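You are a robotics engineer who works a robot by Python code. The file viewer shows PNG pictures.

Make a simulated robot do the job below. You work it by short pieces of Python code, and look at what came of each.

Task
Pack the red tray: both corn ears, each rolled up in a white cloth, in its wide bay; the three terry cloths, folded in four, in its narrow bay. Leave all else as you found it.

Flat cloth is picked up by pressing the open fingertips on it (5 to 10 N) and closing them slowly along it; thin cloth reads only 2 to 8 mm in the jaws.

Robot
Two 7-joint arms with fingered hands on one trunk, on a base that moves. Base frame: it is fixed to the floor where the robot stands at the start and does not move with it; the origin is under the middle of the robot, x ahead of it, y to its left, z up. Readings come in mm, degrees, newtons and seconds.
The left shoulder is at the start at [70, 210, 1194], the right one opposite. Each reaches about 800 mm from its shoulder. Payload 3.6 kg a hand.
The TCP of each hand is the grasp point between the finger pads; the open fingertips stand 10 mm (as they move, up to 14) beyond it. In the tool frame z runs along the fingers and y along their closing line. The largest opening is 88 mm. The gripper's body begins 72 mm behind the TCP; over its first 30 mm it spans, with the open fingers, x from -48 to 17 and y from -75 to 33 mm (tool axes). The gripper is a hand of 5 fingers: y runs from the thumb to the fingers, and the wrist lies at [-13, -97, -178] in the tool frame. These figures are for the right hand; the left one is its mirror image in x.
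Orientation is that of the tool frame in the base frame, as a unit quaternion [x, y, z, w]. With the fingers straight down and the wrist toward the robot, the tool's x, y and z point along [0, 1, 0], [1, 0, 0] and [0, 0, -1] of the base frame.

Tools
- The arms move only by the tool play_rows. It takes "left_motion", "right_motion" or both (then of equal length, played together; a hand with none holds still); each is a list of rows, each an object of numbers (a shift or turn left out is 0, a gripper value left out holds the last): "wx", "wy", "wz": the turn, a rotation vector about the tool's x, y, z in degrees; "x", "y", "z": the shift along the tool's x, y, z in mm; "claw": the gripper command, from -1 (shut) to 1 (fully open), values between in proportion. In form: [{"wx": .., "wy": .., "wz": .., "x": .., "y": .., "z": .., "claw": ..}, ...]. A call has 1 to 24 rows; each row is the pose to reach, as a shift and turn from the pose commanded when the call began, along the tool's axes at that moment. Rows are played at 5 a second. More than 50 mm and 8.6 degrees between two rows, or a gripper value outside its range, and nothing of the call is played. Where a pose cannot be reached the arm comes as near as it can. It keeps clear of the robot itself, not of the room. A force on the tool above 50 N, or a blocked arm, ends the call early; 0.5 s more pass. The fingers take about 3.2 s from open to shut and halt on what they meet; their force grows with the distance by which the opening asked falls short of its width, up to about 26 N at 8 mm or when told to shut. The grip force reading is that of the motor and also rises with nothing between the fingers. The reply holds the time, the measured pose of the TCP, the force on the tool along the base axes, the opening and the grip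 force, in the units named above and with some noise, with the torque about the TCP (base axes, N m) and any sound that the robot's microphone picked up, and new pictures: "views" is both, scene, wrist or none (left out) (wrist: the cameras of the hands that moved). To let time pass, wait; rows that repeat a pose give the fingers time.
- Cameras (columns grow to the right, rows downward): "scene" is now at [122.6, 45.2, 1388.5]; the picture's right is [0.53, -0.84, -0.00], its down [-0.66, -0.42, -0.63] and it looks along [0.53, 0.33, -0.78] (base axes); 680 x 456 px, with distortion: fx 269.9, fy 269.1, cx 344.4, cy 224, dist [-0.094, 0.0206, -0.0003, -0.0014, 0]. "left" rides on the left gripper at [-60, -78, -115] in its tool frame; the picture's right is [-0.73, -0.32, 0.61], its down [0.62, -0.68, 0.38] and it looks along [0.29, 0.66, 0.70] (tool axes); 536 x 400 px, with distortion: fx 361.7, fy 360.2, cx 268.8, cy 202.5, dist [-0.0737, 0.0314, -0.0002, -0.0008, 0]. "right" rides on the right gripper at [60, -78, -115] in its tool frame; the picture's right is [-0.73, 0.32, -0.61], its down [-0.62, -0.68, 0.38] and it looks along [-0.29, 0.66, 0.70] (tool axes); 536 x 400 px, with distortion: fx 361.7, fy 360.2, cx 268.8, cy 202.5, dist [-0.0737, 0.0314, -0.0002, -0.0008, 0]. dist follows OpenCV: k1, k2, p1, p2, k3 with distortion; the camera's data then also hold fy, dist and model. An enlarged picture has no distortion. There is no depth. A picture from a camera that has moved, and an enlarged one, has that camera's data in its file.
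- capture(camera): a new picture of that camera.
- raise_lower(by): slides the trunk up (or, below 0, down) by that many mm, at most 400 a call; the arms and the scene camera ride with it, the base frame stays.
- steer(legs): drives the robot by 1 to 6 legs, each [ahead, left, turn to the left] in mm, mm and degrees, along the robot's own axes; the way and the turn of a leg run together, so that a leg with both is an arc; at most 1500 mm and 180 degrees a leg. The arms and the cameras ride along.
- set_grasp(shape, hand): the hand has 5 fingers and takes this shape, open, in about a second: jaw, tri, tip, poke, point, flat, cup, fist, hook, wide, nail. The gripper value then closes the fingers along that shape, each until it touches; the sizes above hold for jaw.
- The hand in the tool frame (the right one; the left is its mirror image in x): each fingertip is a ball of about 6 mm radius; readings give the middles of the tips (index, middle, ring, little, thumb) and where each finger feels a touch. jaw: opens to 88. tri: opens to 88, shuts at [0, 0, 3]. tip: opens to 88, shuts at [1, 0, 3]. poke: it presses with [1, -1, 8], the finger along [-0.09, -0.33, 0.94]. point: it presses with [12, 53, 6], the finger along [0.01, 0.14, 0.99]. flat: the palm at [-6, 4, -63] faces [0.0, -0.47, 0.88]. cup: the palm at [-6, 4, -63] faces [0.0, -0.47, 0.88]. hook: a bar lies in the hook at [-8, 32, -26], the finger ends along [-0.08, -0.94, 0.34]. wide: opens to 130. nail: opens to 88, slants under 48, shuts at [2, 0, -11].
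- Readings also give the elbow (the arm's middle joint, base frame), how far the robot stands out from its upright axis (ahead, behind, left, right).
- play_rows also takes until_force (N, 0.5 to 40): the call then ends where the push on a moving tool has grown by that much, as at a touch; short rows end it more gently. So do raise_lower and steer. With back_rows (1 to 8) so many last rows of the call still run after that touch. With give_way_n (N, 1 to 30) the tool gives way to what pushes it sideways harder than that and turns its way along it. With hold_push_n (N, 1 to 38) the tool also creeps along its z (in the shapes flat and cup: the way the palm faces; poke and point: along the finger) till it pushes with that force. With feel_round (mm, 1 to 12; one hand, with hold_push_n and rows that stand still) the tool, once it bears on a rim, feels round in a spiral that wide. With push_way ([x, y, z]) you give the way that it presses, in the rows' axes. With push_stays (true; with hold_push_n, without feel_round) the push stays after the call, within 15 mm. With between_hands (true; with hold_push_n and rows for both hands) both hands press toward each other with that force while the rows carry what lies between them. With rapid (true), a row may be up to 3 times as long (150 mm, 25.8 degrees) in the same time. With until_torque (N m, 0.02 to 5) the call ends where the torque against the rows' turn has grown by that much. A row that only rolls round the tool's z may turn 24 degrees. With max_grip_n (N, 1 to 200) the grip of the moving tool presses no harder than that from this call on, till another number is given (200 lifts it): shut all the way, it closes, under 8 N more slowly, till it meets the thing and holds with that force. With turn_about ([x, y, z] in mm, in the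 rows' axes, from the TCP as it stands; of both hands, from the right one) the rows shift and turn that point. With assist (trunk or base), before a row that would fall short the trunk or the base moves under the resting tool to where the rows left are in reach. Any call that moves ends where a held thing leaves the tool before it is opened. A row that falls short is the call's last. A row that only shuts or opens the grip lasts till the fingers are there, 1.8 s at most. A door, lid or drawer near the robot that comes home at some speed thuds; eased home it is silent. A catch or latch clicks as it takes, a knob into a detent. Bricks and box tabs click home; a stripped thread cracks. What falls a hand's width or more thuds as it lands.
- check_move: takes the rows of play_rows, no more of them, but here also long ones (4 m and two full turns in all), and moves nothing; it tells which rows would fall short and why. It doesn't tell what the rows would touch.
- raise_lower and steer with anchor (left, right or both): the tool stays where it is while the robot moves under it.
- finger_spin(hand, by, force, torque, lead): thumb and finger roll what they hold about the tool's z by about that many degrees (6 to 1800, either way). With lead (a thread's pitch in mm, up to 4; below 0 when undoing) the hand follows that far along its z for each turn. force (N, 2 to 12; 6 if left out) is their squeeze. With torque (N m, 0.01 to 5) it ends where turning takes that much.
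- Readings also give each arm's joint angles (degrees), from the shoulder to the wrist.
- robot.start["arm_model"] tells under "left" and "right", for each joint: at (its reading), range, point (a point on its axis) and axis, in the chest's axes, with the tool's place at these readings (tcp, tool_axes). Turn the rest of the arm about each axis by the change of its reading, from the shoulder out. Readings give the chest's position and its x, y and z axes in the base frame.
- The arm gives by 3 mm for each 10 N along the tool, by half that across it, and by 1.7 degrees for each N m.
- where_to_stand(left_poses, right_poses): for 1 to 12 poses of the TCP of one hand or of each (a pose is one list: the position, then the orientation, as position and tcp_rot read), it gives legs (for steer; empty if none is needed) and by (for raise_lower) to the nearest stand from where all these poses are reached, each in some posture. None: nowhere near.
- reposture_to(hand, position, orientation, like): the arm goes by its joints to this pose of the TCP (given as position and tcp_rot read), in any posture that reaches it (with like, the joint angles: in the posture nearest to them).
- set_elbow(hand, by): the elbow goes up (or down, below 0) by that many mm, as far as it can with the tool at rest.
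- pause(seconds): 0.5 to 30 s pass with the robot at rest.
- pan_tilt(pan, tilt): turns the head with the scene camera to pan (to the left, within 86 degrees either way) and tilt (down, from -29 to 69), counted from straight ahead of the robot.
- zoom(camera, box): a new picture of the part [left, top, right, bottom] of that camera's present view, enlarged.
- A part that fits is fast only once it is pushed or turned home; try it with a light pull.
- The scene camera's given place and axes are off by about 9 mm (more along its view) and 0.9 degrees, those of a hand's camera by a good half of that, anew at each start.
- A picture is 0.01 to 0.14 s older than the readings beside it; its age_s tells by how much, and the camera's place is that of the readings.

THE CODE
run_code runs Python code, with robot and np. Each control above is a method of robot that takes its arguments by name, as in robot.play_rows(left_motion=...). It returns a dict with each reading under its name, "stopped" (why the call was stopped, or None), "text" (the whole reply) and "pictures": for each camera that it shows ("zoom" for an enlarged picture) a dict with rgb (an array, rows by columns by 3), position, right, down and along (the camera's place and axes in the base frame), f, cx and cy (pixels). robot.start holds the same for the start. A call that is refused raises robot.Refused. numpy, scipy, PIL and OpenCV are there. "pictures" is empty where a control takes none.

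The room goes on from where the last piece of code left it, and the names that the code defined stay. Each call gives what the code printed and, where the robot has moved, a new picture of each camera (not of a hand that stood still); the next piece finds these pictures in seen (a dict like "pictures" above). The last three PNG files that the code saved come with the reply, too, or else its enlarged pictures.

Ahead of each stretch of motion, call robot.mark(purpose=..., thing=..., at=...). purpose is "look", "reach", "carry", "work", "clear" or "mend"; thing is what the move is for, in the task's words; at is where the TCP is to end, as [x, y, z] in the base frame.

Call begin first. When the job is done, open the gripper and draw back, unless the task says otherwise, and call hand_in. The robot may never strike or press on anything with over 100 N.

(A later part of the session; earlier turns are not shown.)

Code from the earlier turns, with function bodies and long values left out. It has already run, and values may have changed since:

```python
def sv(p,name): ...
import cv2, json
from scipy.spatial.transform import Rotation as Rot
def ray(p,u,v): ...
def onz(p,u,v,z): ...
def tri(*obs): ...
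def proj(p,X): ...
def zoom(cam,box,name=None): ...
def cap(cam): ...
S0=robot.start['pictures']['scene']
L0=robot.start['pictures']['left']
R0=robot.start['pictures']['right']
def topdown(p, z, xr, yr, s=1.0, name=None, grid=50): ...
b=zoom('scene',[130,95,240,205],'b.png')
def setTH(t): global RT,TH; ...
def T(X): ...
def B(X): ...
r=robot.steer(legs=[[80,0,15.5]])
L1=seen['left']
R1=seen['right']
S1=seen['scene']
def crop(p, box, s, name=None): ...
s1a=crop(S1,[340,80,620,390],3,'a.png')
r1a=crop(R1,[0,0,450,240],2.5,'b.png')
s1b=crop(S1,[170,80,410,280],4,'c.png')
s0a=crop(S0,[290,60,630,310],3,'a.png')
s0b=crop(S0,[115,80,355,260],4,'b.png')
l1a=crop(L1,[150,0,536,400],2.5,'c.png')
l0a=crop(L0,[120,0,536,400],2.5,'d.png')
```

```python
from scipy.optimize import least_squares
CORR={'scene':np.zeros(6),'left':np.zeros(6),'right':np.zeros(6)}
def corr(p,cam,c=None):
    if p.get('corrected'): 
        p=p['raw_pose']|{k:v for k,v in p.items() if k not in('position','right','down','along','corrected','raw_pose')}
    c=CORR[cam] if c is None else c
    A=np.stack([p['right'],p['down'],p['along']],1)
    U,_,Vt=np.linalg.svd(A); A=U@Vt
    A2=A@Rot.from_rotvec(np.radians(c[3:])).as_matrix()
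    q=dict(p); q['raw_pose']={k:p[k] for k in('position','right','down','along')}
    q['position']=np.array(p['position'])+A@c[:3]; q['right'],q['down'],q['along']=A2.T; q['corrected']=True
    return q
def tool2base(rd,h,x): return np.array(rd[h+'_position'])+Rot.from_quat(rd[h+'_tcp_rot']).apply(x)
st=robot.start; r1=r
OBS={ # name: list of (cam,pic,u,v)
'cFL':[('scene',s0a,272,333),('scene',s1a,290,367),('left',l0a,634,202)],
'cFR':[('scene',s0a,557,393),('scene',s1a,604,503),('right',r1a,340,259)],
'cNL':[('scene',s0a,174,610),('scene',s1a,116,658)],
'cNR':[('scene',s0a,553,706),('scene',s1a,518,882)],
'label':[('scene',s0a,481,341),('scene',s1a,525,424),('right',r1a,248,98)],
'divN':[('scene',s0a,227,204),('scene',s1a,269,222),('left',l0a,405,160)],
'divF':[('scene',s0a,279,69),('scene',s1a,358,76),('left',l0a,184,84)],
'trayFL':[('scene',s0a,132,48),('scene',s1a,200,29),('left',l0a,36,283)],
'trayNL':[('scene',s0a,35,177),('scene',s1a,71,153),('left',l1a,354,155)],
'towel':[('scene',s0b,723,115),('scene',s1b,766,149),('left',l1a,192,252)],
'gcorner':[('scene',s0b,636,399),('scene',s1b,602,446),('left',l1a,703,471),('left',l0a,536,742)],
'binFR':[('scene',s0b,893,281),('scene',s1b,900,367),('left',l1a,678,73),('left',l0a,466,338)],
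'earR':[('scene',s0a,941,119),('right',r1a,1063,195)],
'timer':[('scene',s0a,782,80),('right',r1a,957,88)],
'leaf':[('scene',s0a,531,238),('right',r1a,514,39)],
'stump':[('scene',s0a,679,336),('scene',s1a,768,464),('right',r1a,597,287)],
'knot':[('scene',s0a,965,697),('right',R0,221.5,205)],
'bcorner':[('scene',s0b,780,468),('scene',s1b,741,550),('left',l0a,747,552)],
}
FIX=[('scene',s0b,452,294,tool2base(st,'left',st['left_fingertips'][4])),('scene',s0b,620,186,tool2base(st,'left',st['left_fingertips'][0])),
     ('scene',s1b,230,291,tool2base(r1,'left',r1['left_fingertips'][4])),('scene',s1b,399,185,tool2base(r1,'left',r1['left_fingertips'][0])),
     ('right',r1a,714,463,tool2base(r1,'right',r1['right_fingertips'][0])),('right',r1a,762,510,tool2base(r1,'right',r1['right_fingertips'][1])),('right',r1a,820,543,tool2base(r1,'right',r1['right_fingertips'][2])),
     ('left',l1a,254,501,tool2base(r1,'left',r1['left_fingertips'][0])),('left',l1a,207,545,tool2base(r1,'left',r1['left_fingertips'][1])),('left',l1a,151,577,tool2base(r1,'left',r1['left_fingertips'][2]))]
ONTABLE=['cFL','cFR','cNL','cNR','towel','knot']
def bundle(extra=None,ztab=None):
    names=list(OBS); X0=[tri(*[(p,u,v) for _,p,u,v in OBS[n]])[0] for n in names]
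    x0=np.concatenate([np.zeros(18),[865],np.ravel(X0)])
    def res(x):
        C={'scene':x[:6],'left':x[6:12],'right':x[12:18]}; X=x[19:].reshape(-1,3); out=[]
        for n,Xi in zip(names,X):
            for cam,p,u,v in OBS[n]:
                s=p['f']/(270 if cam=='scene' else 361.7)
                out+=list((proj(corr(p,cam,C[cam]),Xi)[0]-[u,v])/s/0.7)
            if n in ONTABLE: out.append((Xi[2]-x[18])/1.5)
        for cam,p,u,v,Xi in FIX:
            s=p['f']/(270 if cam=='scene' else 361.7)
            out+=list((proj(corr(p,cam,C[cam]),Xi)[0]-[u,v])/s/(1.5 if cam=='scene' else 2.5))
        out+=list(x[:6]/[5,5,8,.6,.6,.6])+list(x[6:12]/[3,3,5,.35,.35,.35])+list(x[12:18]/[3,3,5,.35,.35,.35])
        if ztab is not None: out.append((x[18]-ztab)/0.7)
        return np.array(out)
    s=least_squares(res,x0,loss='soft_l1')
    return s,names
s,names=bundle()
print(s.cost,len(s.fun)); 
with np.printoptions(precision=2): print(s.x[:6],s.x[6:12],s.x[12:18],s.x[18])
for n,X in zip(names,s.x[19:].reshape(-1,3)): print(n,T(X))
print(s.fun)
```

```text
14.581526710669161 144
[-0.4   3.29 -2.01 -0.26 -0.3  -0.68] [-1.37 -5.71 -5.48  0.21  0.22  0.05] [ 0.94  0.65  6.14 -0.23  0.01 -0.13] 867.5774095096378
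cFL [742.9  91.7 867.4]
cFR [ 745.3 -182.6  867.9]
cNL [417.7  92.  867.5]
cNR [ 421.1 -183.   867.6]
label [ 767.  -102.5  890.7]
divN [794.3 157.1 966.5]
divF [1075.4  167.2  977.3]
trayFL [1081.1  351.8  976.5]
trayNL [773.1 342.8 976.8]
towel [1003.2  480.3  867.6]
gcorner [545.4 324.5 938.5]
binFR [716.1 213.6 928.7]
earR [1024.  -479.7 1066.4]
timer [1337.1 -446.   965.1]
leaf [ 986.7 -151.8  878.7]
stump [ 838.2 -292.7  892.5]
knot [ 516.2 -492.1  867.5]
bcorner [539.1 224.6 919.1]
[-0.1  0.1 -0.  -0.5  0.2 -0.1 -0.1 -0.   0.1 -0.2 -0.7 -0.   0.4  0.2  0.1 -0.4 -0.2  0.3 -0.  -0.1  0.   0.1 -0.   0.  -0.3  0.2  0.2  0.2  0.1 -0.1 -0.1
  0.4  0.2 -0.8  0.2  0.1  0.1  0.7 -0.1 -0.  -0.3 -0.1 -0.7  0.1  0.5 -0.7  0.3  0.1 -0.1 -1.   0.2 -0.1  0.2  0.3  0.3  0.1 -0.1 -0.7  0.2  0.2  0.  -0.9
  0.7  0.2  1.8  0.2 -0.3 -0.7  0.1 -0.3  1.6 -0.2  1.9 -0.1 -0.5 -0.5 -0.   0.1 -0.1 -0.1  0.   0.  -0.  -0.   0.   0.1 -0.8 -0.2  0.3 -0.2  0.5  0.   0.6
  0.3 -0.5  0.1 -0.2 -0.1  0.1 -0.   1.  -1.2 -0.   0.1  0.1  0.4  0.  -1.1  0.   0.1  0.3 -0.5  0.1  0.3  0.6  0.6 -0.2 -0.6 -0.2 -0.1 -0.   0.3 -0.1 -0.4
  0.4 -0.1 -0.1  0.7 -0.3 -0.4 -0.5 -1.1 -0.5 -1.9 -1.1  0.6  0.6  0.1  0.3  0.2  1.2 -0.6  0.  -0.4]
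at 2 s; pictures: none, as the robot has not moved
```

```python
CORR['scene'],CORR['left'],CORR['right']=s.x[:6].copy(),s.x[6:12].copy(),s.x[12:18].copy()
ZT=867.5
def tc(p,cam):
    "corrected camera expressed in the table frame"
    q=corr(p,cam); q={k:v for k,v in q.items() if k not in('raw_pose','corrected')}
    for k in('position','right','down','along'): q[k]=T(q[k])
    return q
RD=np.array([[0,1,0],[1,0,0],[0,0,-1.]]).T
def ori(yaw=0,pitch=0,roll=0):
    "table frame; pitch>0 fingers lean ahead (tool y side); roll>0 fingers lean to the left; then yaw"
    return Rot.from_euler('z',yaw,degrees=True)*Rot.from_euler('y',-pitch,degrees=True)*Rot.from_euler('x',roll,degrees=True)*Rot.from_matrix(RD)
def axes(z,y):
    z=np.array(z,float);z/=np.linalg.norm(z);y=np.array(y,float);y-=z*(y@z);y/=np.linalg.norm(y)
    return Rot.from_matrix(np.stack([np.cross(y,z),y,z],1))
LAST=dict(r); CMD={}; CLAW={'left':1.0,'right':1.0}
def meas(h,rd=None):
    rd=rd or LAST
    return T(rd[h+'_position']), Rot.from_matrix(RT.T)*Rot.from_quat(rd[h+'_tcp_rot'])
def sync(hs=('left','right')):
    for h in hs: CMD[h]=meas(h)
sync()
def upd(r):
    LAST.update({k:v for k,v in r.items() if k not in('pictures',)})
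def show(hs=('left','right')):
    for h in hs:
        p,R=meas(h); M=R.as_matrix()
        print(f"{h}: p={p} z={np.round(M[:,2],2).tolist()} y={np.round(M[:,1],2).tolist()} F={T(LAST[h+'_ft_force'])} w={LAST[h+'_grip_width']} gf={LAST[h+'_grip_force']} q={LAST[h+'_joint angles']} elbow={T(LAST[h+'_elbow'])}")
    print('t',LAST['t'],'stopped',LAST['stopped'],'trunk z',LAST['chest position'][2])
def mark(purpose,thing,p): robot.mark(purpose=purpose,thing=thing,at=[round(float(x),1) for x in B(p)])
def torow(h,p,R,c,base=None):
    p0,R0=base or CMD[h]
    d=R0.inv().apply(np.array(p)-p0); w=np.degrees((R0.inv()*R).as_rotvec())
    row=dict(x=d[0],y=d[1],z=d[2],wx=w[0],wy=w[1],wz=w[2])
    if c is not None: row['claw']=float(np.clip(c,-1,1))
    return {k:round(float(v),3) for k,v in row.items()}
def W(p=None,R=None,c=None,n=None): return dict(p=None if p is None else np.array(p,float),R=R,c=c,n=n)
def fill(h,wps,start=None):
    p,R=start or CMD[h]; c=CLAW[h]; out=[(p,R,c)]
    for w in wps:
        p=p if w['p'] is None else w['p']; R=R if w['R'] is None else w['R']; c=c if w['c'] is None else w['c']
        out.append((p,R,c))
    return out
def plan(left=None,right=None,step=40,ang=7.5,smooth=1,start=None):
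    H={h:w for h,w in(('left',left),('right',right)) if w is not None}
    K={h:fill(h,w,None if start is None else start[h]) for h,w in H.items()}; m=len(next(iter(H.values())))
    dur=[]
    for i in range(m):
        n=0.3
        for h in H:
            a,b=K[h][i],K[h][i+1]
            n=max(n,np.linalg.norm(b[0]-a[0])/step,np.degrees((a[1].inv()*b[1]).magnitude())/ang,H[h][i]['n'] or 0)
        dur.append(n)
    ts=np.concatenate([[0],np.cumsum(dur)]); N=int(np.ceil(ts[-1]-1e-6)); out={}
    def at(h,t):
        i=min(np.searchsorted(ts,t,side='right')-1,m-1); f=(t-ts[i])/dur[i]; a,b=K[h][i],K[h][i+1]
        return a[0]+(b[0]-a[0])*f, a[1]*Rot.from_rotvec((a[1].inv()*b[1]).as_rotvec()*f), a[2]+(b[2]-a[2])*f
    for h in H:
        L=[at(h,ts[-1]*k/N) for k in range(N+1)]
        for _ in range(smooth):
            L=[L[0]]+[((L[k-1][0]+2*L[k][0]+L[k+1][0])/4, Rot.concatenate([L[k-1][1],L[k][1],L[k+1][1]]).mean([1,2,1]), L[k][2]) for k in range(1,N)]+[L[-1]]
        out[h]=L[1:]
    return out
def check(P,every=1):
    N=len(next(iter(P.values()))); idx=list(range(every-1,N,every))
    if len(idx)>24: idx=list(np.unique(np.linspace(0,N-1,24).round().astype(int)))
    if idx[-1]!=N-1: idx=(idx+[N-1])[-24:]
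    r=robot.check_move(**{h+'_motion':[torow(h,L[i][0],L[i][1],None) for i in idx] for h,L in P.items()})
    print('rows',N,'|',r['text'])
def run(P,hold=0,quiet=False,**kw):
    P={h:L+[L[-1]]*hold for h,L in P.items()}
    N=len(next(iter(P.values()))); nc=int(np.ceil(N/24)); ed=np.linspace(0,N,nc+1).round().astype(int)
    for i0,i1 in zip(ed[:-1],ed[1:]):
        args={}
        for h,L in P.items():
            rows=[];cl=CLAW[h]
            for p,R,c in L[i0:i1]:
                rows.append(torow(h,p,R,c if abs(c-cl)>1e-6 else None)); cl=c
            args[h+'_motion']=rows
        r=robot.play_rows(**args,**kw); upd(r)
        for h,L in P.items():
            CMD[h]=(L[i1-1][0],L[i1-1][1]); CLAW[h]=L[i1-1][2]
            p,R=meas(h)
            dp=np.linalg.norm(p-CMD[h][0]); da=np.degrees((R.inv()*CMD[h][1]).magnitude())
            if r['stopped'] or 'hold_push_n' in kw or dp>6 or da>2.5:
                print(h,'resync',round(dp,1),round(da,1)); CMD[h]=(p,R)
        extra=[l for l in r['text'].split('\n') if not any(l.startswith(k) for k in KEYS)]
        if extra: print(' / '.join(extra))
        if r['stopped']: print('STOPPED',r['stopped']); break
    if not quiet: show(tuple(P))
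    return r
KEYS=['t:']+[k+':' for k in robot.start if k not in('stopped','text','t')]
def go(left=None,right=None,step=40,ang=7.5,smooth=1,**kw): return run(plan(left,right,step,ang,smooth),**kw)
def cw(mm): return mm/44-1
def look(cam): return tc(cap(cam),cam)
def zm(cam,box,name=None): return tc(zoom(cam,box,name),cam)
A0=tc(s0b,'scene');A1=tc(s1b,'scene')
print('top',onz(A0,184,129,1066),onz(A0,184,129,1072),'base',onz(A0,308,362,ZT+6),onz(A1,305,337,ZT+6))
print('dish rim',tri((A0,92,404),(A1,93,350)),tri((A0,205,436),(A1,203,401)))
print('bin',[onz(A1,u,v,928.5) for u,v in((250,474),(662,700),(900,367),(546,233))])
Aa=tc(s1a,'scene')
print('tray',[onz(Aa,u,v,977) for u,v in((71,153),(200,29),(631,158),(602,345))])
print('edge',[onz(Aa,u,v,ZT) for u,v in((0,603),(300,765),(580,925))],onz(A1,20,415,ZT))
show()
```

```text
top [ 568.8  621.3 1066. ] [ 560.5  609.9 1072. ] base [573.  627.5 873.5] [572.  627.  873.5]
dish rim (array([433.6, 651. , 948.5]), [0.0, 0.0]) (array([473.8, 626.4, 887.5]), [3.9, 3.9])
bin [array([423. , 496.9, 928.5]), array([427.6, 202.6, 928.5]), array([721.3, 215.6, 928.5]), array([714.4, 501.1, 928.5])]
tray [array([772.4, 342.9, 977. ]), array([1075.5,  350.7,  977. ]), array([1089.5, -109.3,  977. ]), array([ 784.7, -116.1,  977. ])]
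edge [array([409.9, 180.7, 867.5]), array([417.5, -42.1, 867.5]), array([ 416.6, -221.7,  867.5])] [400.9 750.2 867.5]
left: p=[ 459.8  410.9 1107.4] z=[-0.0, -0.0, -1.0] y=[1.0, 0.0, -0.0] F=[-0.1 -0.4 -0.2] w=87.8 gf=0.0 q=[-53.4, 75.2, 79.1, 126.2, 83.4, -80.9, 22.0] elbow=[ 110.6  503.8 1159. ]
right: p=[ 491.9 -308.  1126.7] z=[-0.0, -0.0, -1.0] y=[1.0, 0.0, -0.0] F=[ 0.5 -0.5 -0.6] w=87.7 gf=0.1 q=[0.0, 105.2, 18.2, 133.9, 85.2, -67.5, 51.9] elbow=[ 175.8 -514.7 1283. ]
t 2.0 stopped None trunk z 1193.5
at 2 s; pictures: none, as the robot has not moved
```

```python
def side(h,head,down):
    z=np.array([np.cos(np.radians(head))*np.cos(np.radians(down)),np.sin(np.radians(head))*np.cos(np.radians(down)),-np.sin(np.radians(down))])
    y=np.array([-np.sin(np.radians(head)),np.cos(np.radians(head)),0])*(1 if h=='left' else -1)
    return axes(z,y)
EL=np.array([571,626,1001.])
Rg=side('left',20,10); zg=Rg.as_matrix()[:,2]
pre=EL-zg*85
Rm=CMD['left'][1]*Rot.from_rotvec((CMD['left'][1].inv()*Rg).as_rotvec()*0.6)
P=plan(left=[W([445,530,1075],Rm),W(pre,Rg),W(EL+zg*4)])
check(P); print(pre)
P=plan(left=[W(EL,Rg),W(EL+[0,0,110]),W([540,-20,980],ori()),W([540,-20,897],ori())],step=60,ang=15);check(P)
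```

```text
rows 20 | every row is in reach
left fingertips at the last pose, as now bent (base frame): [[360.0, 799.0, 1005.0], [358.0, 799.0, 991.0], [354.0, 796.0, 978.0], [340.0, 784.0, 968.0], [416.0, 718.0, 1001.0]]
[ 492.3  597.4 1015.8]
rows 23 | left hand would fall short: row 17, 18, 19, 20, 21, 22, 23 (row 17: the arm would meet the robot's body; short by 39.0 mm and 8.0 degrees; another posture of the arm reaches the last pose; with assist the robot looks for a place from which the rows are in reach)
left fingertips at the last pose, as now bent (base frame): [[574.0, 133.0, 896.0], [571.0, 147.0, 895.0], [567.0, 160.0, 898.0], [562.0, 172.0, 914.0], [477.0, 111.0, 896.0]]
at 2 s; pictures: scene
```

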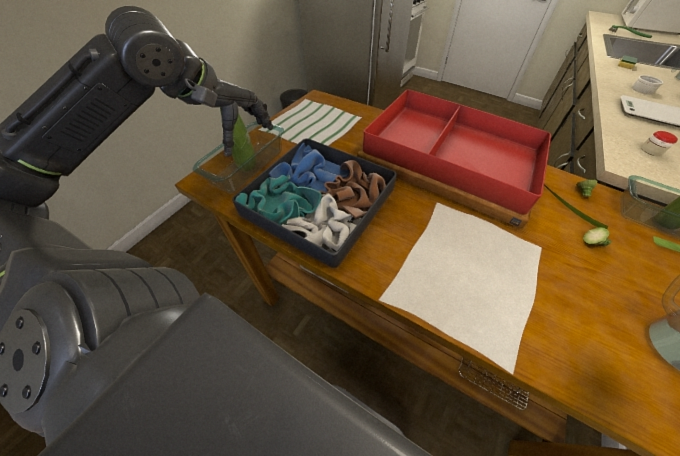

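```python
AM=robot.start['arm_model']
def fk_chest(h,q):
    m=AM[h]; R=np.eye(3); t=np.zeros(3); pts=[]
    for i in range(7):
        a=np.array(m['axis'][i]); p=np.array(m['point'][i]); pts.append(R@p+t)
        Ri=Rot.from_rotvec(a/np.linalg.norm(a)*np.radians(q[i]-m['at'][i])).as_matrix()
        t=t+R@(p-Ri@p); R=R@Ri
    return R@np.array(m['tcp'])+t, R@np.array(m['tool_axes']).T, np.array(pts)
def chest():
    return T(LAST['chest position']), RT.T@np.array(LAST['chest axes']).T
def fk(h,q,ch=None):
    c,A=ch or chest(); p,R,pts=fk_chest(h,q); return c+A@p, A@R, c+pts@A.T
print(fk('left',LAST['left_joint angles'])); print(chest())
def tst(h,poses,label=''):
    wps=[W(p,R) for p,R in poses]
    rows=[torow(h,w['p'],w['R'],None) for w in wps]
    t=robot.check_move(**{h+'_motion':rows})['text'].split('\n')[0]
    print(label,t[:230])
for yaw in (0,-30):
  for pitch in (0,20):
    for (u,v,z) in ((540,-20,897),(540,30,897),(620,-20,897),(540,-20,797)):
        tst('left',[(np.array([u,250,z+80]),ori(yaw,pitch)),(np.array([u,v,z]),ori(yaw,pitch))],f'{yaw} {pitch} {u,v,z}')
```

```text
(array([ 458.4,  410.7, 1108.4]), array([[-0.,  1., -0.],
       [ 1.,  0., -0.],
       [-0., -0., -1.]]), array([[ 147.9,  132.1, 1193.7],
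       [ 148. ,  200. , 1193.7],
       [ 129.1,  289. , 1179.7],
       [ 110.7,  503.9, 1158.9],
       [ 197.9,  496.6, 1202.1],
       [ 361.7,  423.5, 1286.3],
       [ 394.8,  423.4, 1242.3]]))
(array([  79.3,   -9.9, 1193.5]), array([[ 1.,  0.,  0.],
       [-0.,  1.,  0.],
       [-0., -0.,  1.]]))
0 0 (540, -20, 897) left hand would fall short: row 2 (row 2: joint 1, 2 at its end (1 is at the shoulder); short by 129.0 mm and 0.0 degrees; another posture of the arm reaches the last pose; with assist the robot looks for a place from which the ro
0 0 (540, 30, 897) left hand would fall short: row 2 (row 2: joint 1, 2 at its end (1 is at the shoulder); short by 84.0 mm and 0.0 degrees; another posture of the arm reaches the last pose; with assist the robot looks for a place from which the row
0 0 (620, -20, 897) left hand would fall short: row 2 (row 2: joint 1, 2 at its end (1 is at the shoulder); short by 153.0 mm and 0.0 degrees; another posture of the arm reaches the last pose; with assist the robot looks for a place from which the ro
0 0 (540, -20, 797) left hand would fall short: row 2 (row 2: joint 1, 2 at its end (1 is at the shoulder); short by 211.0 mm and 0.0 degrees; another posture of the arm reaches the last pose; with assist the robot looks for a place from which the ro
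0 20 (540, -20, 897) left hand would fall short: row 2 (row 2: joint 1, 2 at its end (1 is at the shoulder); short by 156.0 mm and 0.0 degrees; another posture of the arm reaches the last pose; with assist the robot looks for a place from which the ro
0 20 (540, 30, 897) left hand would fall short: row 2 (row 2: joint 1, 2 at its end (1 is at the shoulder); short by 112.0 mm and 0.0 degrees; another posture of the arm reaches the last pose; with assist the robot looks for a place from which the ro
0 20 (620, -20, 897) left hand would fall short: row 2 (row 2: joint 1, 2 at its end (1 is at the shoulder); short by 165.0 mm and 0.0 degrees; another posture of the arm reaches the last pose; with assist the robot looks for a place from which the ro
0 20 (540, -20, 797) left hand would fall short: row 2 (row 2: joint 1, 2 at its end (1 is at the shoulder); short by 259.0 mm and 0.0 degrees; another posture of the arm reaches the last pose; with assist the robot looks for a place from which the ro
-30 0 (540, -20, 897) left hand would fall short: row 2 (row 2: joint 1, 2 at its end (1 is at the shoulder); short by 93.0 mm and 0.0 degrees; another posture of the arm reaches the last pose; with assist the robot looks for a place from which the row
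-30 0 (540, 30, 897) left hand would fall short: row 2 (row 2: joint 1, 2 at its end (1 is at the shoulder); short by 49.0 mm and 0.0 degrees; another posture of the arm reaches the last pose; with assist the robot looks for a place from which the row
-30 0 (620, -20, 897) left hand would fall short: row 2 (row 2: joint 1, 2 at its end (1 is at the shoulder); short by 124.0 mm and 0.0 degrees; another posture of the arm reaches the last pose; with assist the robot looks for a place from which the ro
-30 0 (540, -20, 797) left hand would fall short: row 2 (row 2: joint 1, 2 at its end (1 is at the shoulder); short by 182.0 mm and 0.0 degrees; another posture of the arm reaches the last pose; with assist the robot looks for a place from which the ro
-30 20 (540, -20, 897) left hand would fall short: row 2 (row 2: joint 1, 2 at its end (1 is at the shoulder); short by 97.0 mm and 0.0 degrees; another posture of the arm reaches the last pose; with assist the robot looks for a place from which the row
-30 20 (540, 30, 897) left hand would fall short: row 2 (row 2: joint 1, 2 at its end (1 is at the shoulder); short by 56.0 mm and 0.0 degrees; another posture of the arm reaches the last pose; with assist the robot looks for a place from which the row
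-30 20 (620, -20, 897) left hand would fall short: row 2 (row 2: joint 1, 2 at its end (1 is at the shoulder); short by 115.0 mm and 0.0 degrees; another posture of the arm reaches the last pose; with assist the robot looks for a place from which the ro
-30 20 (540, -20, 797) left hand would fall short: row 2 (row 2: joint 1, 2 at its end (1 is at the shoulder); short by 215.0 mm and 0.0 degrees; another posture of the arm reaches the last pose; with assist the robot looks for a place from which the ro
at 2 s; pictures: scene
```

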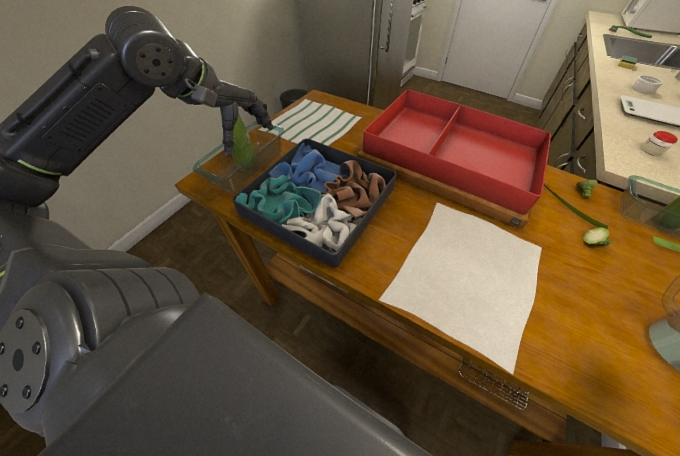

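```python
def _rod(a,t):
    K=np.array([[0,-a[2],a[1]],[a[2],0,-a[0]],[-a[1],a[0],0]]); return np.eye(3)+np.sin(t)*K+(1-np.cos(t))*K@K
AMn={h:dict(a=[np.array(a)/np.linalg.norm(a) for a in AM[h]['axis']],p=np.array(AM[h]['point']),at=np.array(AM[h]['at']),tcp=np.array(AM[h]['tcp']),Rt=np.array(AM[h]['tool_axes']).T,rg=np.array(AM[h]['range'])) for h in AM}
def fkj(h,q):
    m=AMn[h]; R=np.eye(3); t=np.zeros(3); pts=[]; ax=[]
    for i in range(7):
        pts.append(R@m['p'][i]+t); ax.append(R@m['a'][i])
        Ri=_rod(m['a'][i],np.radians(q[i]-m['at'][i])); t=t+R@(m['p'][i]-Ri@m['p'][i]); R=R@Ri
    p=R@m['tcp']+t; pts=np.array(pts); ax=np.array(ax)
    J=np.concatenate([np.cross(ax,p-pts).T/300,ax.T])
    return p,R@m['Rt'],pts,J
def ik(h,p,R,q0,ch=None,it=60,pull=0.0,qref=None):
    c,A=ch or chest(); pc=A.T@(np.array(p)-c); Rc=A.T@R.as_matrix(); q=np.array(q0,float); rg=AMn[h]['rg']
    for k in range(it):
        pp,RR,pts,J=fkj(h,q)
        e=np.concatenate([(pc-pp)/300,Rot.from_matrix(Rc@RR.T).as_rotvec()])
        if np.linalg.norm(e)<1e-4 and not pull: break
        free=np.ones(7,bool)
        for _ in range(3):
            Jf=J*free; Ji=Jf.T@np.linalg.inv(Jf@Jf.T+1e-4*np.eye(6)); dq=Ji@e
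            if pull and k<it-8:
                mid=rg.mean(1) if qref is None else qref; g=-((q-mid)/(rg[:,1]-rg[:,0])*2)**3
                dq+=(np.eye(7)-Ji@Jf)@(g*free)*pull
            dq=np.degrees(dq); dq*=min(1,15/max(np.abs(dq).max(),1e-9))
            bad=((q+dq<rg[:,0])&(q<=rg[:,0]+1e-6))|((q+dq>rg[:,1])&(q>=rg[:,1]-1e-6))
            if not (bad&free).any(): break
            free&=~bad
        q=np.clip(q+dq,rg[:,0],rg[:,1])
    pp,RR,pts,J=fkj(h,q)
    err=np.linalg.norm(pc-pp)+np.degrees(Rot.from_matrix(Rc@RR.T).magnitude())
    return q,err,c+pts@A.T
QN=np.array([20,45,-10,100,80,-50,40.])
for lab,p,R in [('pre',pre,Rg),('grasp',EL,Rg),('lift',EL+[0,0,110],Rg),('mid',[540,300,1050],ori(-10,30)),('place',[540,-20,897],ori()),('place20',[540,-20,897],ori(0,20)),('p2',[640,-20,897],ori(0,20))]:
    print(lab)
    sols=[]
    rng=np.random.default_rng(0)
    for k in range(14):
        q0=np.array([rng.uniform(-20,70),rng.uniform(0,80),rng.uniform(-70,70),90,rng.uniform(-150,150),rng.uniform(-70,70),rng.uniform(-150,150)])
        q,e,pts=ik('left',p,R,q0,pull=0.5)
        if e<1 and not any(np.abs(q-s_).max()<15 for s_ in sols): sols.append(q); print('   ',q,'elbow',pts[3],'wrist',pts[5])
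```

```text
pre
    [-15.8  27.5  35.2 117.3 158.4  52.5 -46.2] elbow [ 99.1 356.6 932.9] wrist [ 358.8  445.8 1034.3]
    [  9.3   1.7  52.8 117.3  -8.5 -42.1  84.6] elbow [215.1 232.4 894.7] wrist [ 358.8  445.7 1034.3]
    [  50.4  -13.6   87.8  117.3 -164.    45.6 -163.2] elbow [ 383.8  156.1 1000.3] wrist [ 358.8  445.8 1034.3]
    [ 104.   103.9 -133.1  117.4  164.    74.    16.9] elbow [ 101.5  502.9 1161.5] wrist [ 358.8  445.7 1034.3]
grasp
    [  2.4  28.   28.8  98.3 153.1  46.  -49. ] elbow [184.9 356.2 930.6] wrist [ 437.5  474.4 1019.6]
    [ 23.7   3.8  52.7  98.3 -15.8 -32.9  81.7] elbow [286.7 243.3 922. ] wrist [ 437.5  474.4 1019.5]
    [  57.8   -8.5   88.9   98.3 -164.    32.9 -172. ] elbow [ 408.7  183.3 1030.2] wrist [ 437.3  474.4 1019.1]
lift
    [ 18.7  23.7  36.8 106.7 163.4  56.9 -78.1] elbow [258.2 339.1 941.8] wrist [ 437.5  474.4 1129.6]
    [ 33.5   8.4  49.4 106.7 -16.5 -50.6  75.9] elbow [329.5 266.7 953.8] wrist [ 437.5  474.4 1129.5]
    [ -35.3  145.1  -30.3  106.7 -164.    58.7   70.7] elbow [ 308.9  387.6 1377.7] wrist [ 437.5  474.4 1129.5]
mid
    [ 40.7 100.2 -53.7 138.2  17.2 -30.8  78.8] elbow [ 140.7  506.1 1228.7] wrist [ 372.   342.4 1155.6]
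    [145.1   5.1 147.  138.2 134.2  70.1  18.2] elbow [ 342.1  242.8 1429.2] wrist [ 372.   342.4 1155.6]
    [-18.2  61.5  23.5 138.2  43.5 -50.7  30. ] elbow [ 131.   475.  1055.7] wrist [ 372.   342.4 1155.6]
    [ -27.9   69.8   28.2  138.2 -140.    44.4 -140.3] elbow [ 127.3  492.6 1099.2] wrist [ 372.   342.4 1155.7]
place
    [  86.2   18.5 -108.7  112.8   41.3  -80.5  105.4] elbow [ 446.4  271.1 1164.7] wrist [ 443.2   -7.4 1074.9]
    [ 100.9   11.4 -124.   112.8 -131.7   68.7  -62.4] elbow [ 451.   237.1 1235.5] wrist [ 443.2   -7.5 1074.9]
place20
    [   7.    -0.9  -43.   118.4  147.3   79.6 -142.9] elbow [206.3 175.  892.1] wrist [ 388.2   -7.4 1031. ]
    [  1.2  -7.7 -37.7 118.4 -36.  -74.3  29.2] elbow [177.5 141.2 892.6] wrist [ 388.2   -7.5 1031. ]
    [ 105.2   -1.4 -137.4  118.4 -148.4   81.   -36.3] elbow [ 449.1  172.8 1253.4] wrist [ 388.2   -7.5 1031. ]
p2
    [  24.1    0.3  -40.5   99.7  158.7   74.5 -138.2] elbow [293.5 182.4 922.7] wrist [ 488.2   -7.4 1031. ]
    [ 22.9  -1.1 -38.9  99.7 -22.3 -73.7  39.9] elbow [288.3 175.5 920.4] wrist [ 488.2   -7.5 1031. ]
    [  93.    10.8 -124.2   99.7 -155.    71.6  -61.3] elbow [ 454.3  233.7 1193.4] wrist [ 488.2   -7.5 1031. ]
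at 2 s; pictures: none, as the robot has not moved
```

```python
def chk(h,wps,off=(0,0,0),label='',step=100,ang=25):
    w2=[W(None if w['p'] is None else w['p']-np.array(off),w['R']) for w in wps]
    L=plan(**{h:w2},step=step,ang=ang,smooth=0)[h]
    idx=np.unique(np.linspace(0,len(L)-1,min(24,len(L))).round().astype(int))
    t=robot.check_move(**{h+'_motion':[torow(h,L[i][0],L[i][1],None) for i in idx]})['text'].split('\n')[0]
    print(label,len(idx),t[:260])
for dz in (100,140,180):
  for dv in (0,-60):
    for pit in (0,15):
        chk('left',[W(pre,Rg),W(EL,Rg),W(EL+[0,0,110]),W([560,250,1090],ori(-10,20)),W([540,-20,980],ori(0,pit)),W([540,-20,897],ori(0,pit))],off=(0,dv,dz),label=f'{dz} {dv} {pit}')
```

```text
100 0 0 16 every row is in reach
100 0 15 16 every row is in reach
100 -60 0 16 every row is in reach
100 -60 15 16 every row is in reach
140 0 0 16 every row is in reach
140 0 15 16 every row is in reach
140 -60 0 16 every row is in reach
140 -60 15 16 every row is in reach
180 0 0 16 every row is in reach
180 0 15 16 every row is in reach
180 -60 0 16 every row is in reach
180 -60 15 16 every row is in reach
at 2 s; pictures: scene
```

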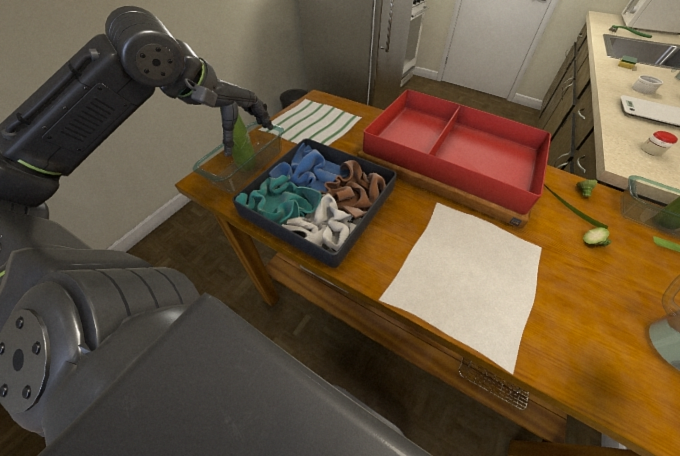

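```python
def lift(by,**kw):
    r=robot.raise_lower(by=by,**kw); upd(r); sync(); return r
mark('reach','left corn ear',pre)
lift(140)
P=plan(left=[W([455,545,1110],Rm),W(pre,Rg)])
check(P)
r=run(P)
```

```text
rows 18 | every row is in reach
left fingertips at the last pose, as now bent (base frame): [[288.0, 748.0, 1022.0], [286.0, 748.0, 1008.0], [281.0, 745.0, 994.0], [268.0, 733.0, 984.0], [343.0, 666.0, 1017.0]]
left joints allow a turn about the tool's z of: [300.0, -80.0]
left: p=[ 491.1  597.2 1017.7] z=[0.92, 0.34, -0.17] y=[-0.35, 0.94, -0.0] F=[ 3.6 -3.8  1.4] w=87.8 gf=0.0 q=[7.8, -5.5, 59.0, 97.5, -1.0, -14.8, 75.6] elbow=[ 204.7  195.4 1031. ]
t 9.4 stopped None trunk z 1333.6
at 9 s; pictures: scene, right, left
```

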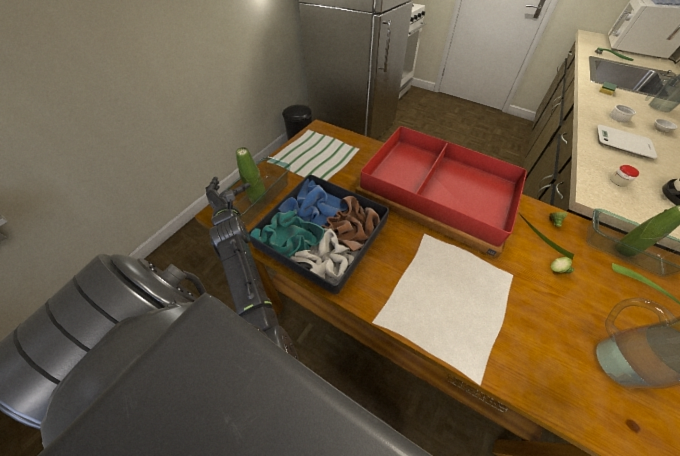

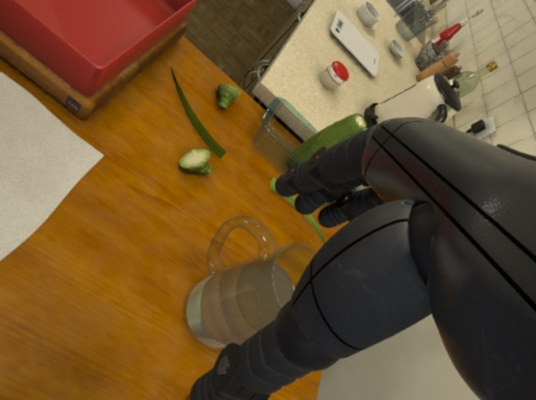

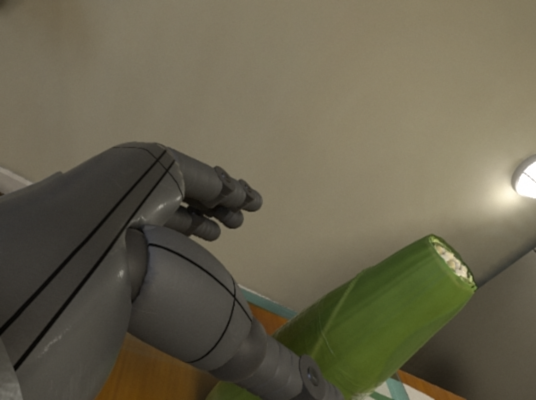

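```python
L2=tc(seen['left'],'left'); S2=tc(seen['scene'],'scene'); R2=tc(seen['right'],'right')
za=zm('scene',[190,130,310,230],'a.png')
zb=zm('left',[200,200,536,400],'b.png')
rr=robot.capture(camera='left'); print(rr['text'][:600])
```

```text
taken
at 9 s; pictures: a.png, b.png
```

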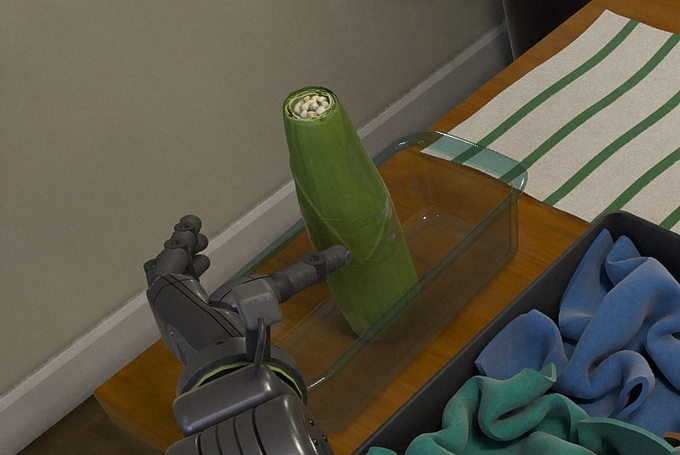

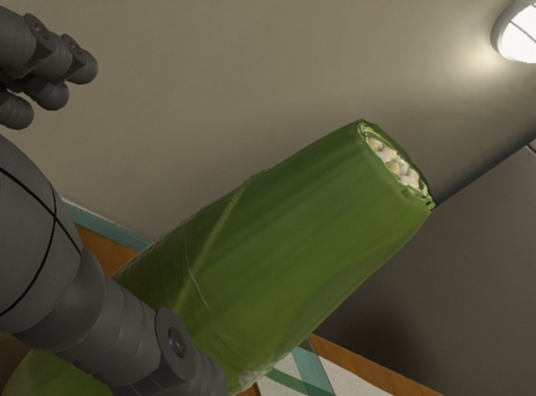

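```python
X,e=tri((za,310,104),(zb,397,164)); print(X,e)
print(tri((za,310,104),(zb,397,164),(A0,184,129)))
for z in (1066,1040,1020,1000,980,960,930,900,875): print(z,proj(za,[X[0],X[1],z])[0],proj(zb,[X[0],X[1],z])[0], 'mm/px',np.linalg.norm(np.array([X[0],X[1],z])-za['position'])/za['f'])
print('rim',tri((za,524,180),(A1,452,201)), tri((za,524,180),(tc(b,'scene'),503,172)))
print(proj(za,meas('left')[0]+meas('left')[1].apply(LAST['left_fingertips'])))
```

```text
[ 567.6  614.5 1068. ] [1.8, 1.8]
(array([ 566. ,  614.2, 1068.7]), [1.2, 2.7, 1.9])
1066 [313.7 107.8] [390.8 162.2] mm/px 0.7046465536120013
1040 [325.6 141. ] [328.3 209.2] mm/px 0.7171625159581725
1020 [334.2 165.3] [284.7 242. ] mm/px 0.7270992356557845
1000 [342.6 188.7] [244.5 272.2] mm/px 0.7372927719031193
980 [350.6 211.1] [207.3 300.2] mm/px 0.747732621545652
960 [358.3 232.8] [172.8 326.1] mm/px 0.7584086127939677
930 [369.4 263.7] [125.6 361.6] mm/px 0.7748439545743105
900 [379.8 293.1] [ 83.  393.6] mm/px 0.7917568621434344
875 [388.1 316.3] [ 50.6 417.9] mm/px 0.8061941007703779
rim (array([682.2, 560. , 952.8]), [0.4, 0.4]) (array([701.1, 581.7, 929.8]), [0.2, 0.2])
[[195.3 222.5]
 [200.8 240.8]
 [204.  260.7]
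 [198.3 293.1]
 [341.7 254.8]]
at 9 s; pictures: none, as the robot has not moved
```

```python
EL=np.array([567,616,1003.]); G=EL+zg*4
mark('reach','left corn ear',G)
r=go(left=[W(EL-zg*55),W(G)],step=25)
r=go(left=[W(c=-1,n=1)],hold=3,max_grip_n=18)
print(r['text'])
```

```text
left joints allow a turn about the tool's z of: [300.0, -100.0]
left: p=[ 569.6  616.9 1004.2] z=[0.93, 0.34, -0.17] y=[-0.34, 0.94, 0.0] F=[ 3.6 -3.2  1.7] w=87.8 gf=0.1 q=[20.8, -0.2, 59.5, 79.0, -16.8, -7.6, 83.0] elbow=[ 271.6  223.5 1052. ]
t 10.8 stopped None trunk z 1333.5
left_mean force: [4.62, -2.16, 2.03] / left_touch: [[-4.5, 25.1, 2.7], [10.1, 27.0, 2.9], [24.5, 28.6, 1.2], [36.0, 24.4, -8.3], [-1.0, -27.7, 1.8]] / right_mean force: [0.11, -0.43, -0.58] / left joints allow a turn about the tool's z of: [300.0, -100.0]
left: p=[ 569.7  616.3 1004.7] z=[0.93, 0.34, -0.17] y=[-0.34, 0.94, 0.0] F=[ 4.4 -3.8  3.3] w=45.8 gf=17.6 q=[20.9, -0.2, 59.6, 79.0, -16.8, -7.6, 82.9] elbow=[ 271.6  223.5 1052. ]
t 13.4 stopped None trunk z 1333.5
t: 13.4
left_position: [384.3, 746.1, 1004.7]
left_tcp_rot: [-0.234, 0.729, 0.197, 0.613]
left_ft_force: [5.3, -2.5, 3.3]
left_mean force: [4.62, -2.16, 2.03]
left_torque: [-0.15, 0.02, 0.66]
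left_grip_width: 45.8
left_grip_force: 17.6
left_shape: jaw
left_fingertips: [[-4.7, 29.3, 3.3], [10.5, 30.8, 2.8], [22.8, 31.6, 0.2], [35.4, 27.8, -10.2], [-2.2, -31.6, 3.4]]
left_touch: [[-4.5, 25.1, 2.7], [10.1, 27.0, 2.9], [24.5, 28.6, 1.2], [36.0, 24.4, -8.3], [-1.0, -27.7, 1.8]]
left_joint angles: [20.9, -0.2, 59.6, 79.0, -16.8, -7.6, 82.9]
left_elbow: [202.0, 288.0, 1052.0]
right_position: [557.3, -166.4, 1266.0]
right_tcp_rot: [0.605, 0.796, -0.001, -0.001]
right_ft_force: [-0.1, -0.2, -0.5]
right_mean force: [0.11, -0.43, -0.58]
right_torque: [0.03, -0.05, 0.03]
right_grip_width: 87.7
right_grip_force: 0.0
right_shape: jaw
right_fingertips: [[4.4, 49.1, 1.7], [-8.6, 50.6, 3.4], [-22.4, 50.5, 0.1], [-35.4, 47.7, -15.8], [0.0, -50.1, 1.0]]
right_joint angles: [0.0, 105.0, 18.4, 134.0, 85.1, -67.8, 52.0]
right_elbow: [307.0, -449.0, 1422.0]
left joints allow a turn about the tool's z of: [300.0, -100.0]
trunk travel left (down, up): [-869.0, 71.0]
robot x, y, heading: [79.3, 12.3, 15.3]
stands out: [520.0, 270.0, 670.0, 580.0]
chest position: [80.8, 10.7, 1333.5]
chest axes: [[0.9638, 0.2667, -0.0017], [-0.2667, 0.9638, 0.0008], [0.0018, -0.0003, 1.0]]
head pan, tilt: [32.3, 51.2]
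at 13 s; pictures: scene, left
```

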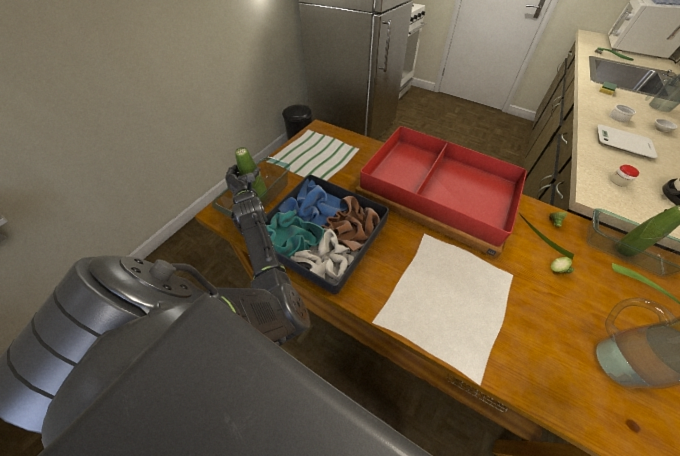

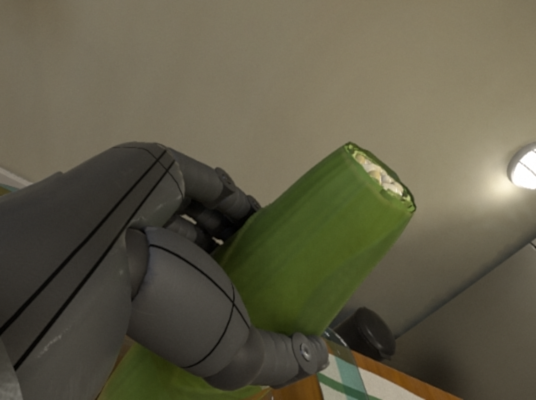

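```python
sync(['left'])
pg,Rgm=CMD['left']
up_t=Rgm.inv().apply([0,0,1]); print(up_t)
for pit in (0,10,20):
    Rp=ori(0,pit,0)
    # roll so that ear axis -> -v
    a_=Rp.apply(up_t); ax=np.cross(a_,[0,-1,0]); Rp=Rot.from_rotvec(ax/np.linalg.norm(ax)*np.arcsin(np.linalg.norm(ax)))*Rp
    for dv in (0,-35,-80):
        chk('left',[W(pg+[0,0,115]),W([560,300,1100],ori(0,30,35)),W([570,-78,980],Rp),W([570,-78,897],Rp)],off=(0,dv,0),label=f'{pit} {dv}')
```

```text
[-1.   0.  -0.2]
0 0 11 left hand would fall short: row 9, 10, 11 (row 9: the arm would meet the robot's body; short by 76.0 mm and 9.0 degrees; another posture of the arm reaches the last pose; with assist the robot looks for a place from which the rows are in reach)
0 -35 11 left hand would fall short: row 9, 10, 11 (row 9: the arm would meet the robot's body; short by 45.0 mm and 4.0 degrees; another posture of the arm reaches the last pose; with assist the robot looks for a place from which the rows are in reach)
0 -80 12 left hand would fall short: row 10, 11, 12 (row 10: the arm would meet the robot's body; short by 23.0 mm and 2.0 degrees; another posture of the arm reaches the last pose; with assist the robot looks for a place from which the rows are in reach)
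10 0 11 left hand would fall short: row 10, 11 (row 10: the arm would meet the robot's body; short by 96.0 mm and 9.0 degrees; another posture of the arm reaches the last pose; with assist the robot looks for a place from which the rows are in reach)
10 -35 11 left hand would fall short: row 10 (row 10: the arm would meet the robot's body; short by 42.0 mm and 3.0 degrees; another posture of the arm reaches the last pose; with assist the robot looks for a place from which the rows are in reach)
10 -80 12 every row is in reach
20 0 11 every row is in reach
20 -35 11 every row is in reach
20 -80 12 every row is in reach
at 13 s; pictures: scene
```

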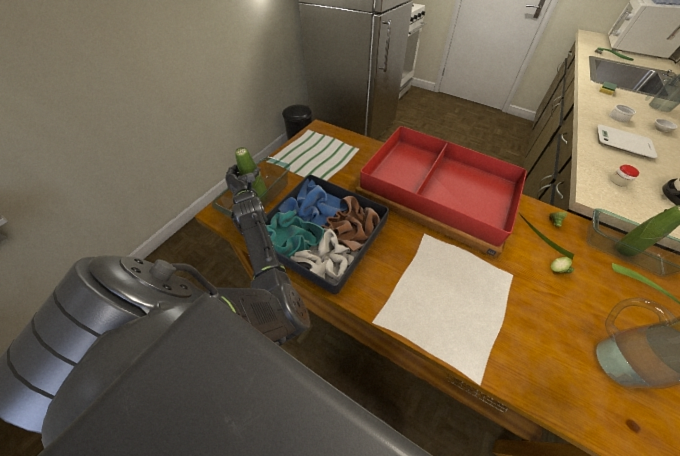

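```python
def laid(pit,up_t,dirv=(0,-1,0),yaw=0):
    Rp=ori(yaw,pit,0); a_=Rp.apply(up_t); d=np.array(dirv,float); ax=np.cross(a_,d)
    return Rot.from_rotvec(ax/np.linalg.norm(ax)*np.arctan2(np.linalg.norm(ax),a_@d))*Rp
Rp=laid(12,up_t)
mark('carry','left corn ear to the flat white cloth',[570,-78,897])
P=plan(left=[W(pg+[0,0,60],n=3),W(pg+[0,-10,120]),W([570,220,1060],ori(0,22,18))],step=40,ang=7)
check(P)
r=run(P)
```

```text
rows 22 | every row is in reach
left fingertips at the last pose, as now bent (base frame): [[518.0, 369.0, 1066.0], [514.0, 382.0, 1071.0], [509.0, 393.0, 1078.0], [499.0, 400.0, 1089.0], [462.0, 356.0, 1044.0]]
left_touch: [[-3.6, 25.0, 3.1], [9.0, 25.8, 4.2], [20.7, 22.0, 0.6], -, [-0.2, -27.1, 3.5]] / left joints allow a turn about the tool's z of: [220.0, -50.0]
left: p=[ 569.   219.9 1059.3] z=[0.35, 0.31, -0.88] y=[0.93, -0.0, 0.37] F=[ 1.4 -0.9 -3.5] w=42.8 gf=18.1 q=[1.7, 20.3, -16.2, 130.4, -17.0, -76.7, 19.6] elbow=[ 185.5  298.3 1045. ]
t 18.4 stopped None trunk z 1334.1
at 18 s; pictures: scene, left
```

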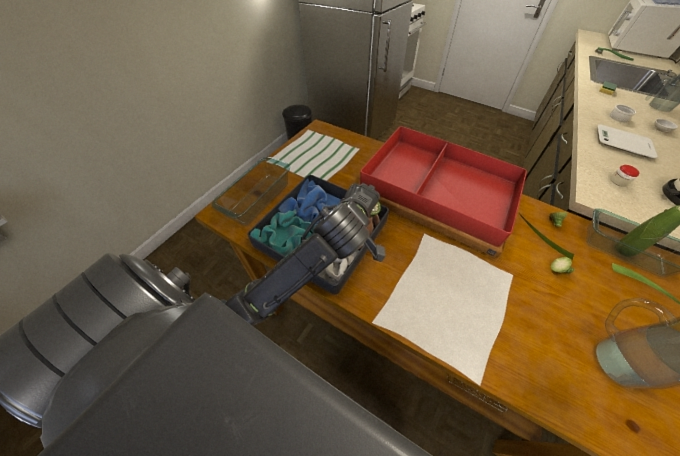

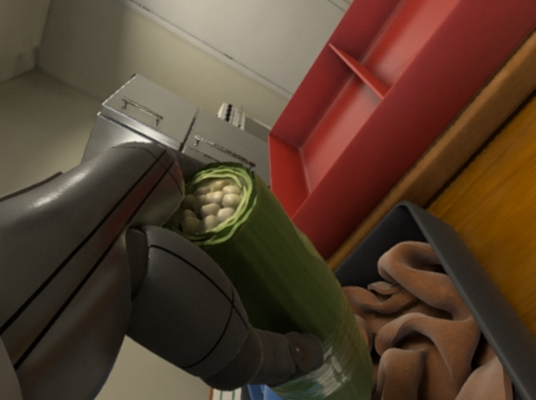

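```python
L3=look('left'); crop(L3,[130,120,440,400],3,'a.png')
za2=zm('scene',[320,160,420,270],'b.png')
def totool(h,X): p,R=meas(h); return R.inv().apply(np.array(X)-p)
def fromtool(h,x): p,R=meas(h); return p+R.apply(x)
# tip diameter from earlier picture
o,d1=ray(zb,360,120);o,d2=ray(zb,434,208);D=np.linalg.norm(X-o);print('tip dia',D*np.arccos(d1@d2))
print(LAST['left_torque'],LAST['left_ft_force'])
```

```text
tip dia 33.4356721106308
[-0.11, 0.14, 0.13] [1.6, -0.5, -3.5]
at 18 s; pictures: a.png, b.png
```

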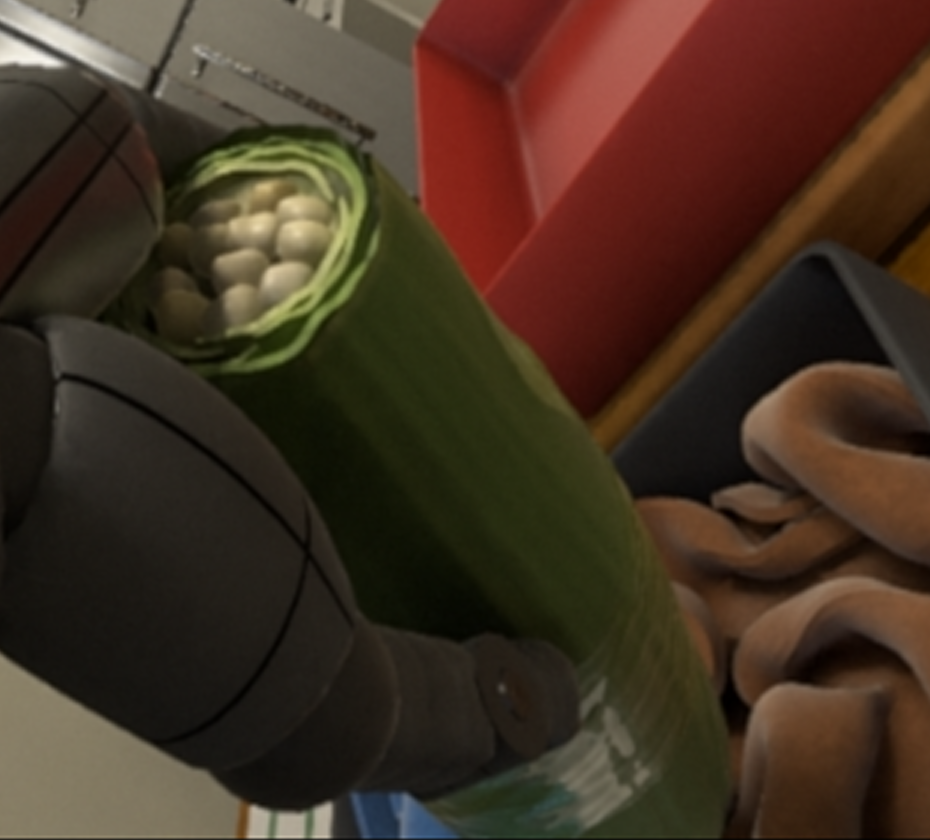

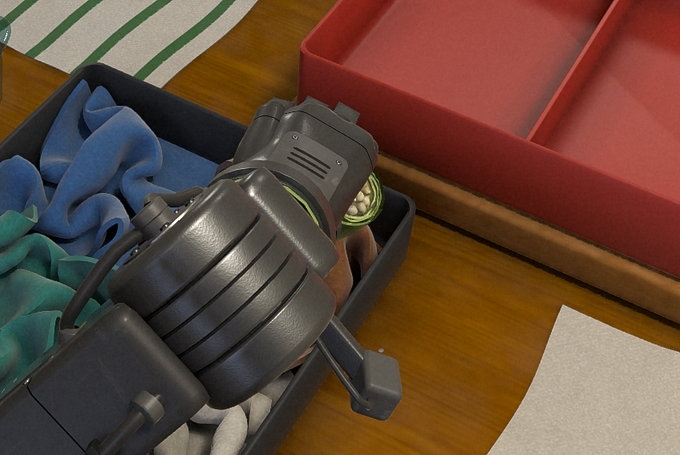

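```python
Xt,e=tri((L3,130+245/3,120+252/3),(za2,358,200)); print(Xt,e,totool('left',Xt))
o,d=ray(L3,130+245/3,120+252/3); print(totool('left',o+d*33.4*361/(280/3)))
pv=fromtool('left',[0,-1,3.5]); dirn=(Xt-pv)/np.linalg.norm(Xt-pv); print(np.round(dirn*100), np.linalg.norm(Xt-pv), 'butt',Xt-dirn*195)
```

```text
[ 553.9  185.  1102.5] [0.3, 0.3] [-19.1   2.1 -54.3]
[-12.7  12.7 -45. ]
[-25. -59.  77.] 60.90664423804889 butt [603.1 300.3 953.1]
at 18 s; pictures: none, as the robot has not moved
```

```python
et=totool('left',Xt)-np.array([0,-1,3.5]); et/=np.linalg.norm(et)   # ear axis (to tip) in tool frame
mark('carry','left corn ear to the flat white cloth',[570,-78,897])
r=robot.set_elbow(hand='left',by=170); upd(r); sync(['left']); show(['left']); print(r['left_touch'])
for pit,rol in ((5,0),(10,0),(5,10),(0,0)):
    Rp=ori(0,pit,rol); a_=Rp.apply(et); print(np.round(a_*100))
    chk('left',[W([570,170,1085],Rp),W([560,-10,1060],Rp),W([560,-10,990],Rp),W([570,-78,897],Rp)],label=f'{pit} {rol}')
```

```text
left: p=[ 568.9  220.3 1059.2] z=[0.36, 0.31, -0.88] y=[0.93, 0.0, 0.37] F=[ 2.  -1.1 -3.1] w=42.8 gf=17.9 q=[7.8, 34.1, -26.7, 130.5, -13.6, -80.8, 34.9] elbow=[ 210.1  361.  1078. ]
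t 19.5 stopped None trunk z 1333.6
[[-4.2, 25.0, 3.5], [9.1, 25.9, 3.4], [20.7, 21.5, 1.0], None, [0.5, -26.0, 3.2]]
[ -3. -31.  95.]
5 0 5 left hand would fall short: row 1, 2, 3, 4 (row 1: the arm would meet the robot's body; short by 31.0 mm and 14.0 degrees; another posture of the arm reaches the last pose; with assist the robot looks for a place from which the rows are in reach)
[-11. -31.  94.]
10 0 5 left hand would fall short: row 1, 2, 3, 4 (row 1: the arm would meet the robot's body; short by 30.0 mm and 11.0 degrees; another posture of the arm reaches the last pose; with assist the robot looks for a place from which the rows are in reach)
[ -3. -47.  88.]
5 10 5 left hand would fall short: row 1, 2, 3, 4, 5 (row 1: the arm would meet the robot's body; short by 40.0 mm and 11.0 degrees; another posture of the arm reaches the last pose; with assist the robot looks for a place from which the rows are in reach)
[  5. -31.  95.]
0 0 5 left hand would fall short: row 1, 2, 3, 4 (row 1: the arm would meet the robot's body; short by 30.0 mm and 15.0 degrees; another posture of the arm reaches the last pose; with assist the robot looks for a place from which the rows are in reach)
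at 20 s; pictures: scene
```

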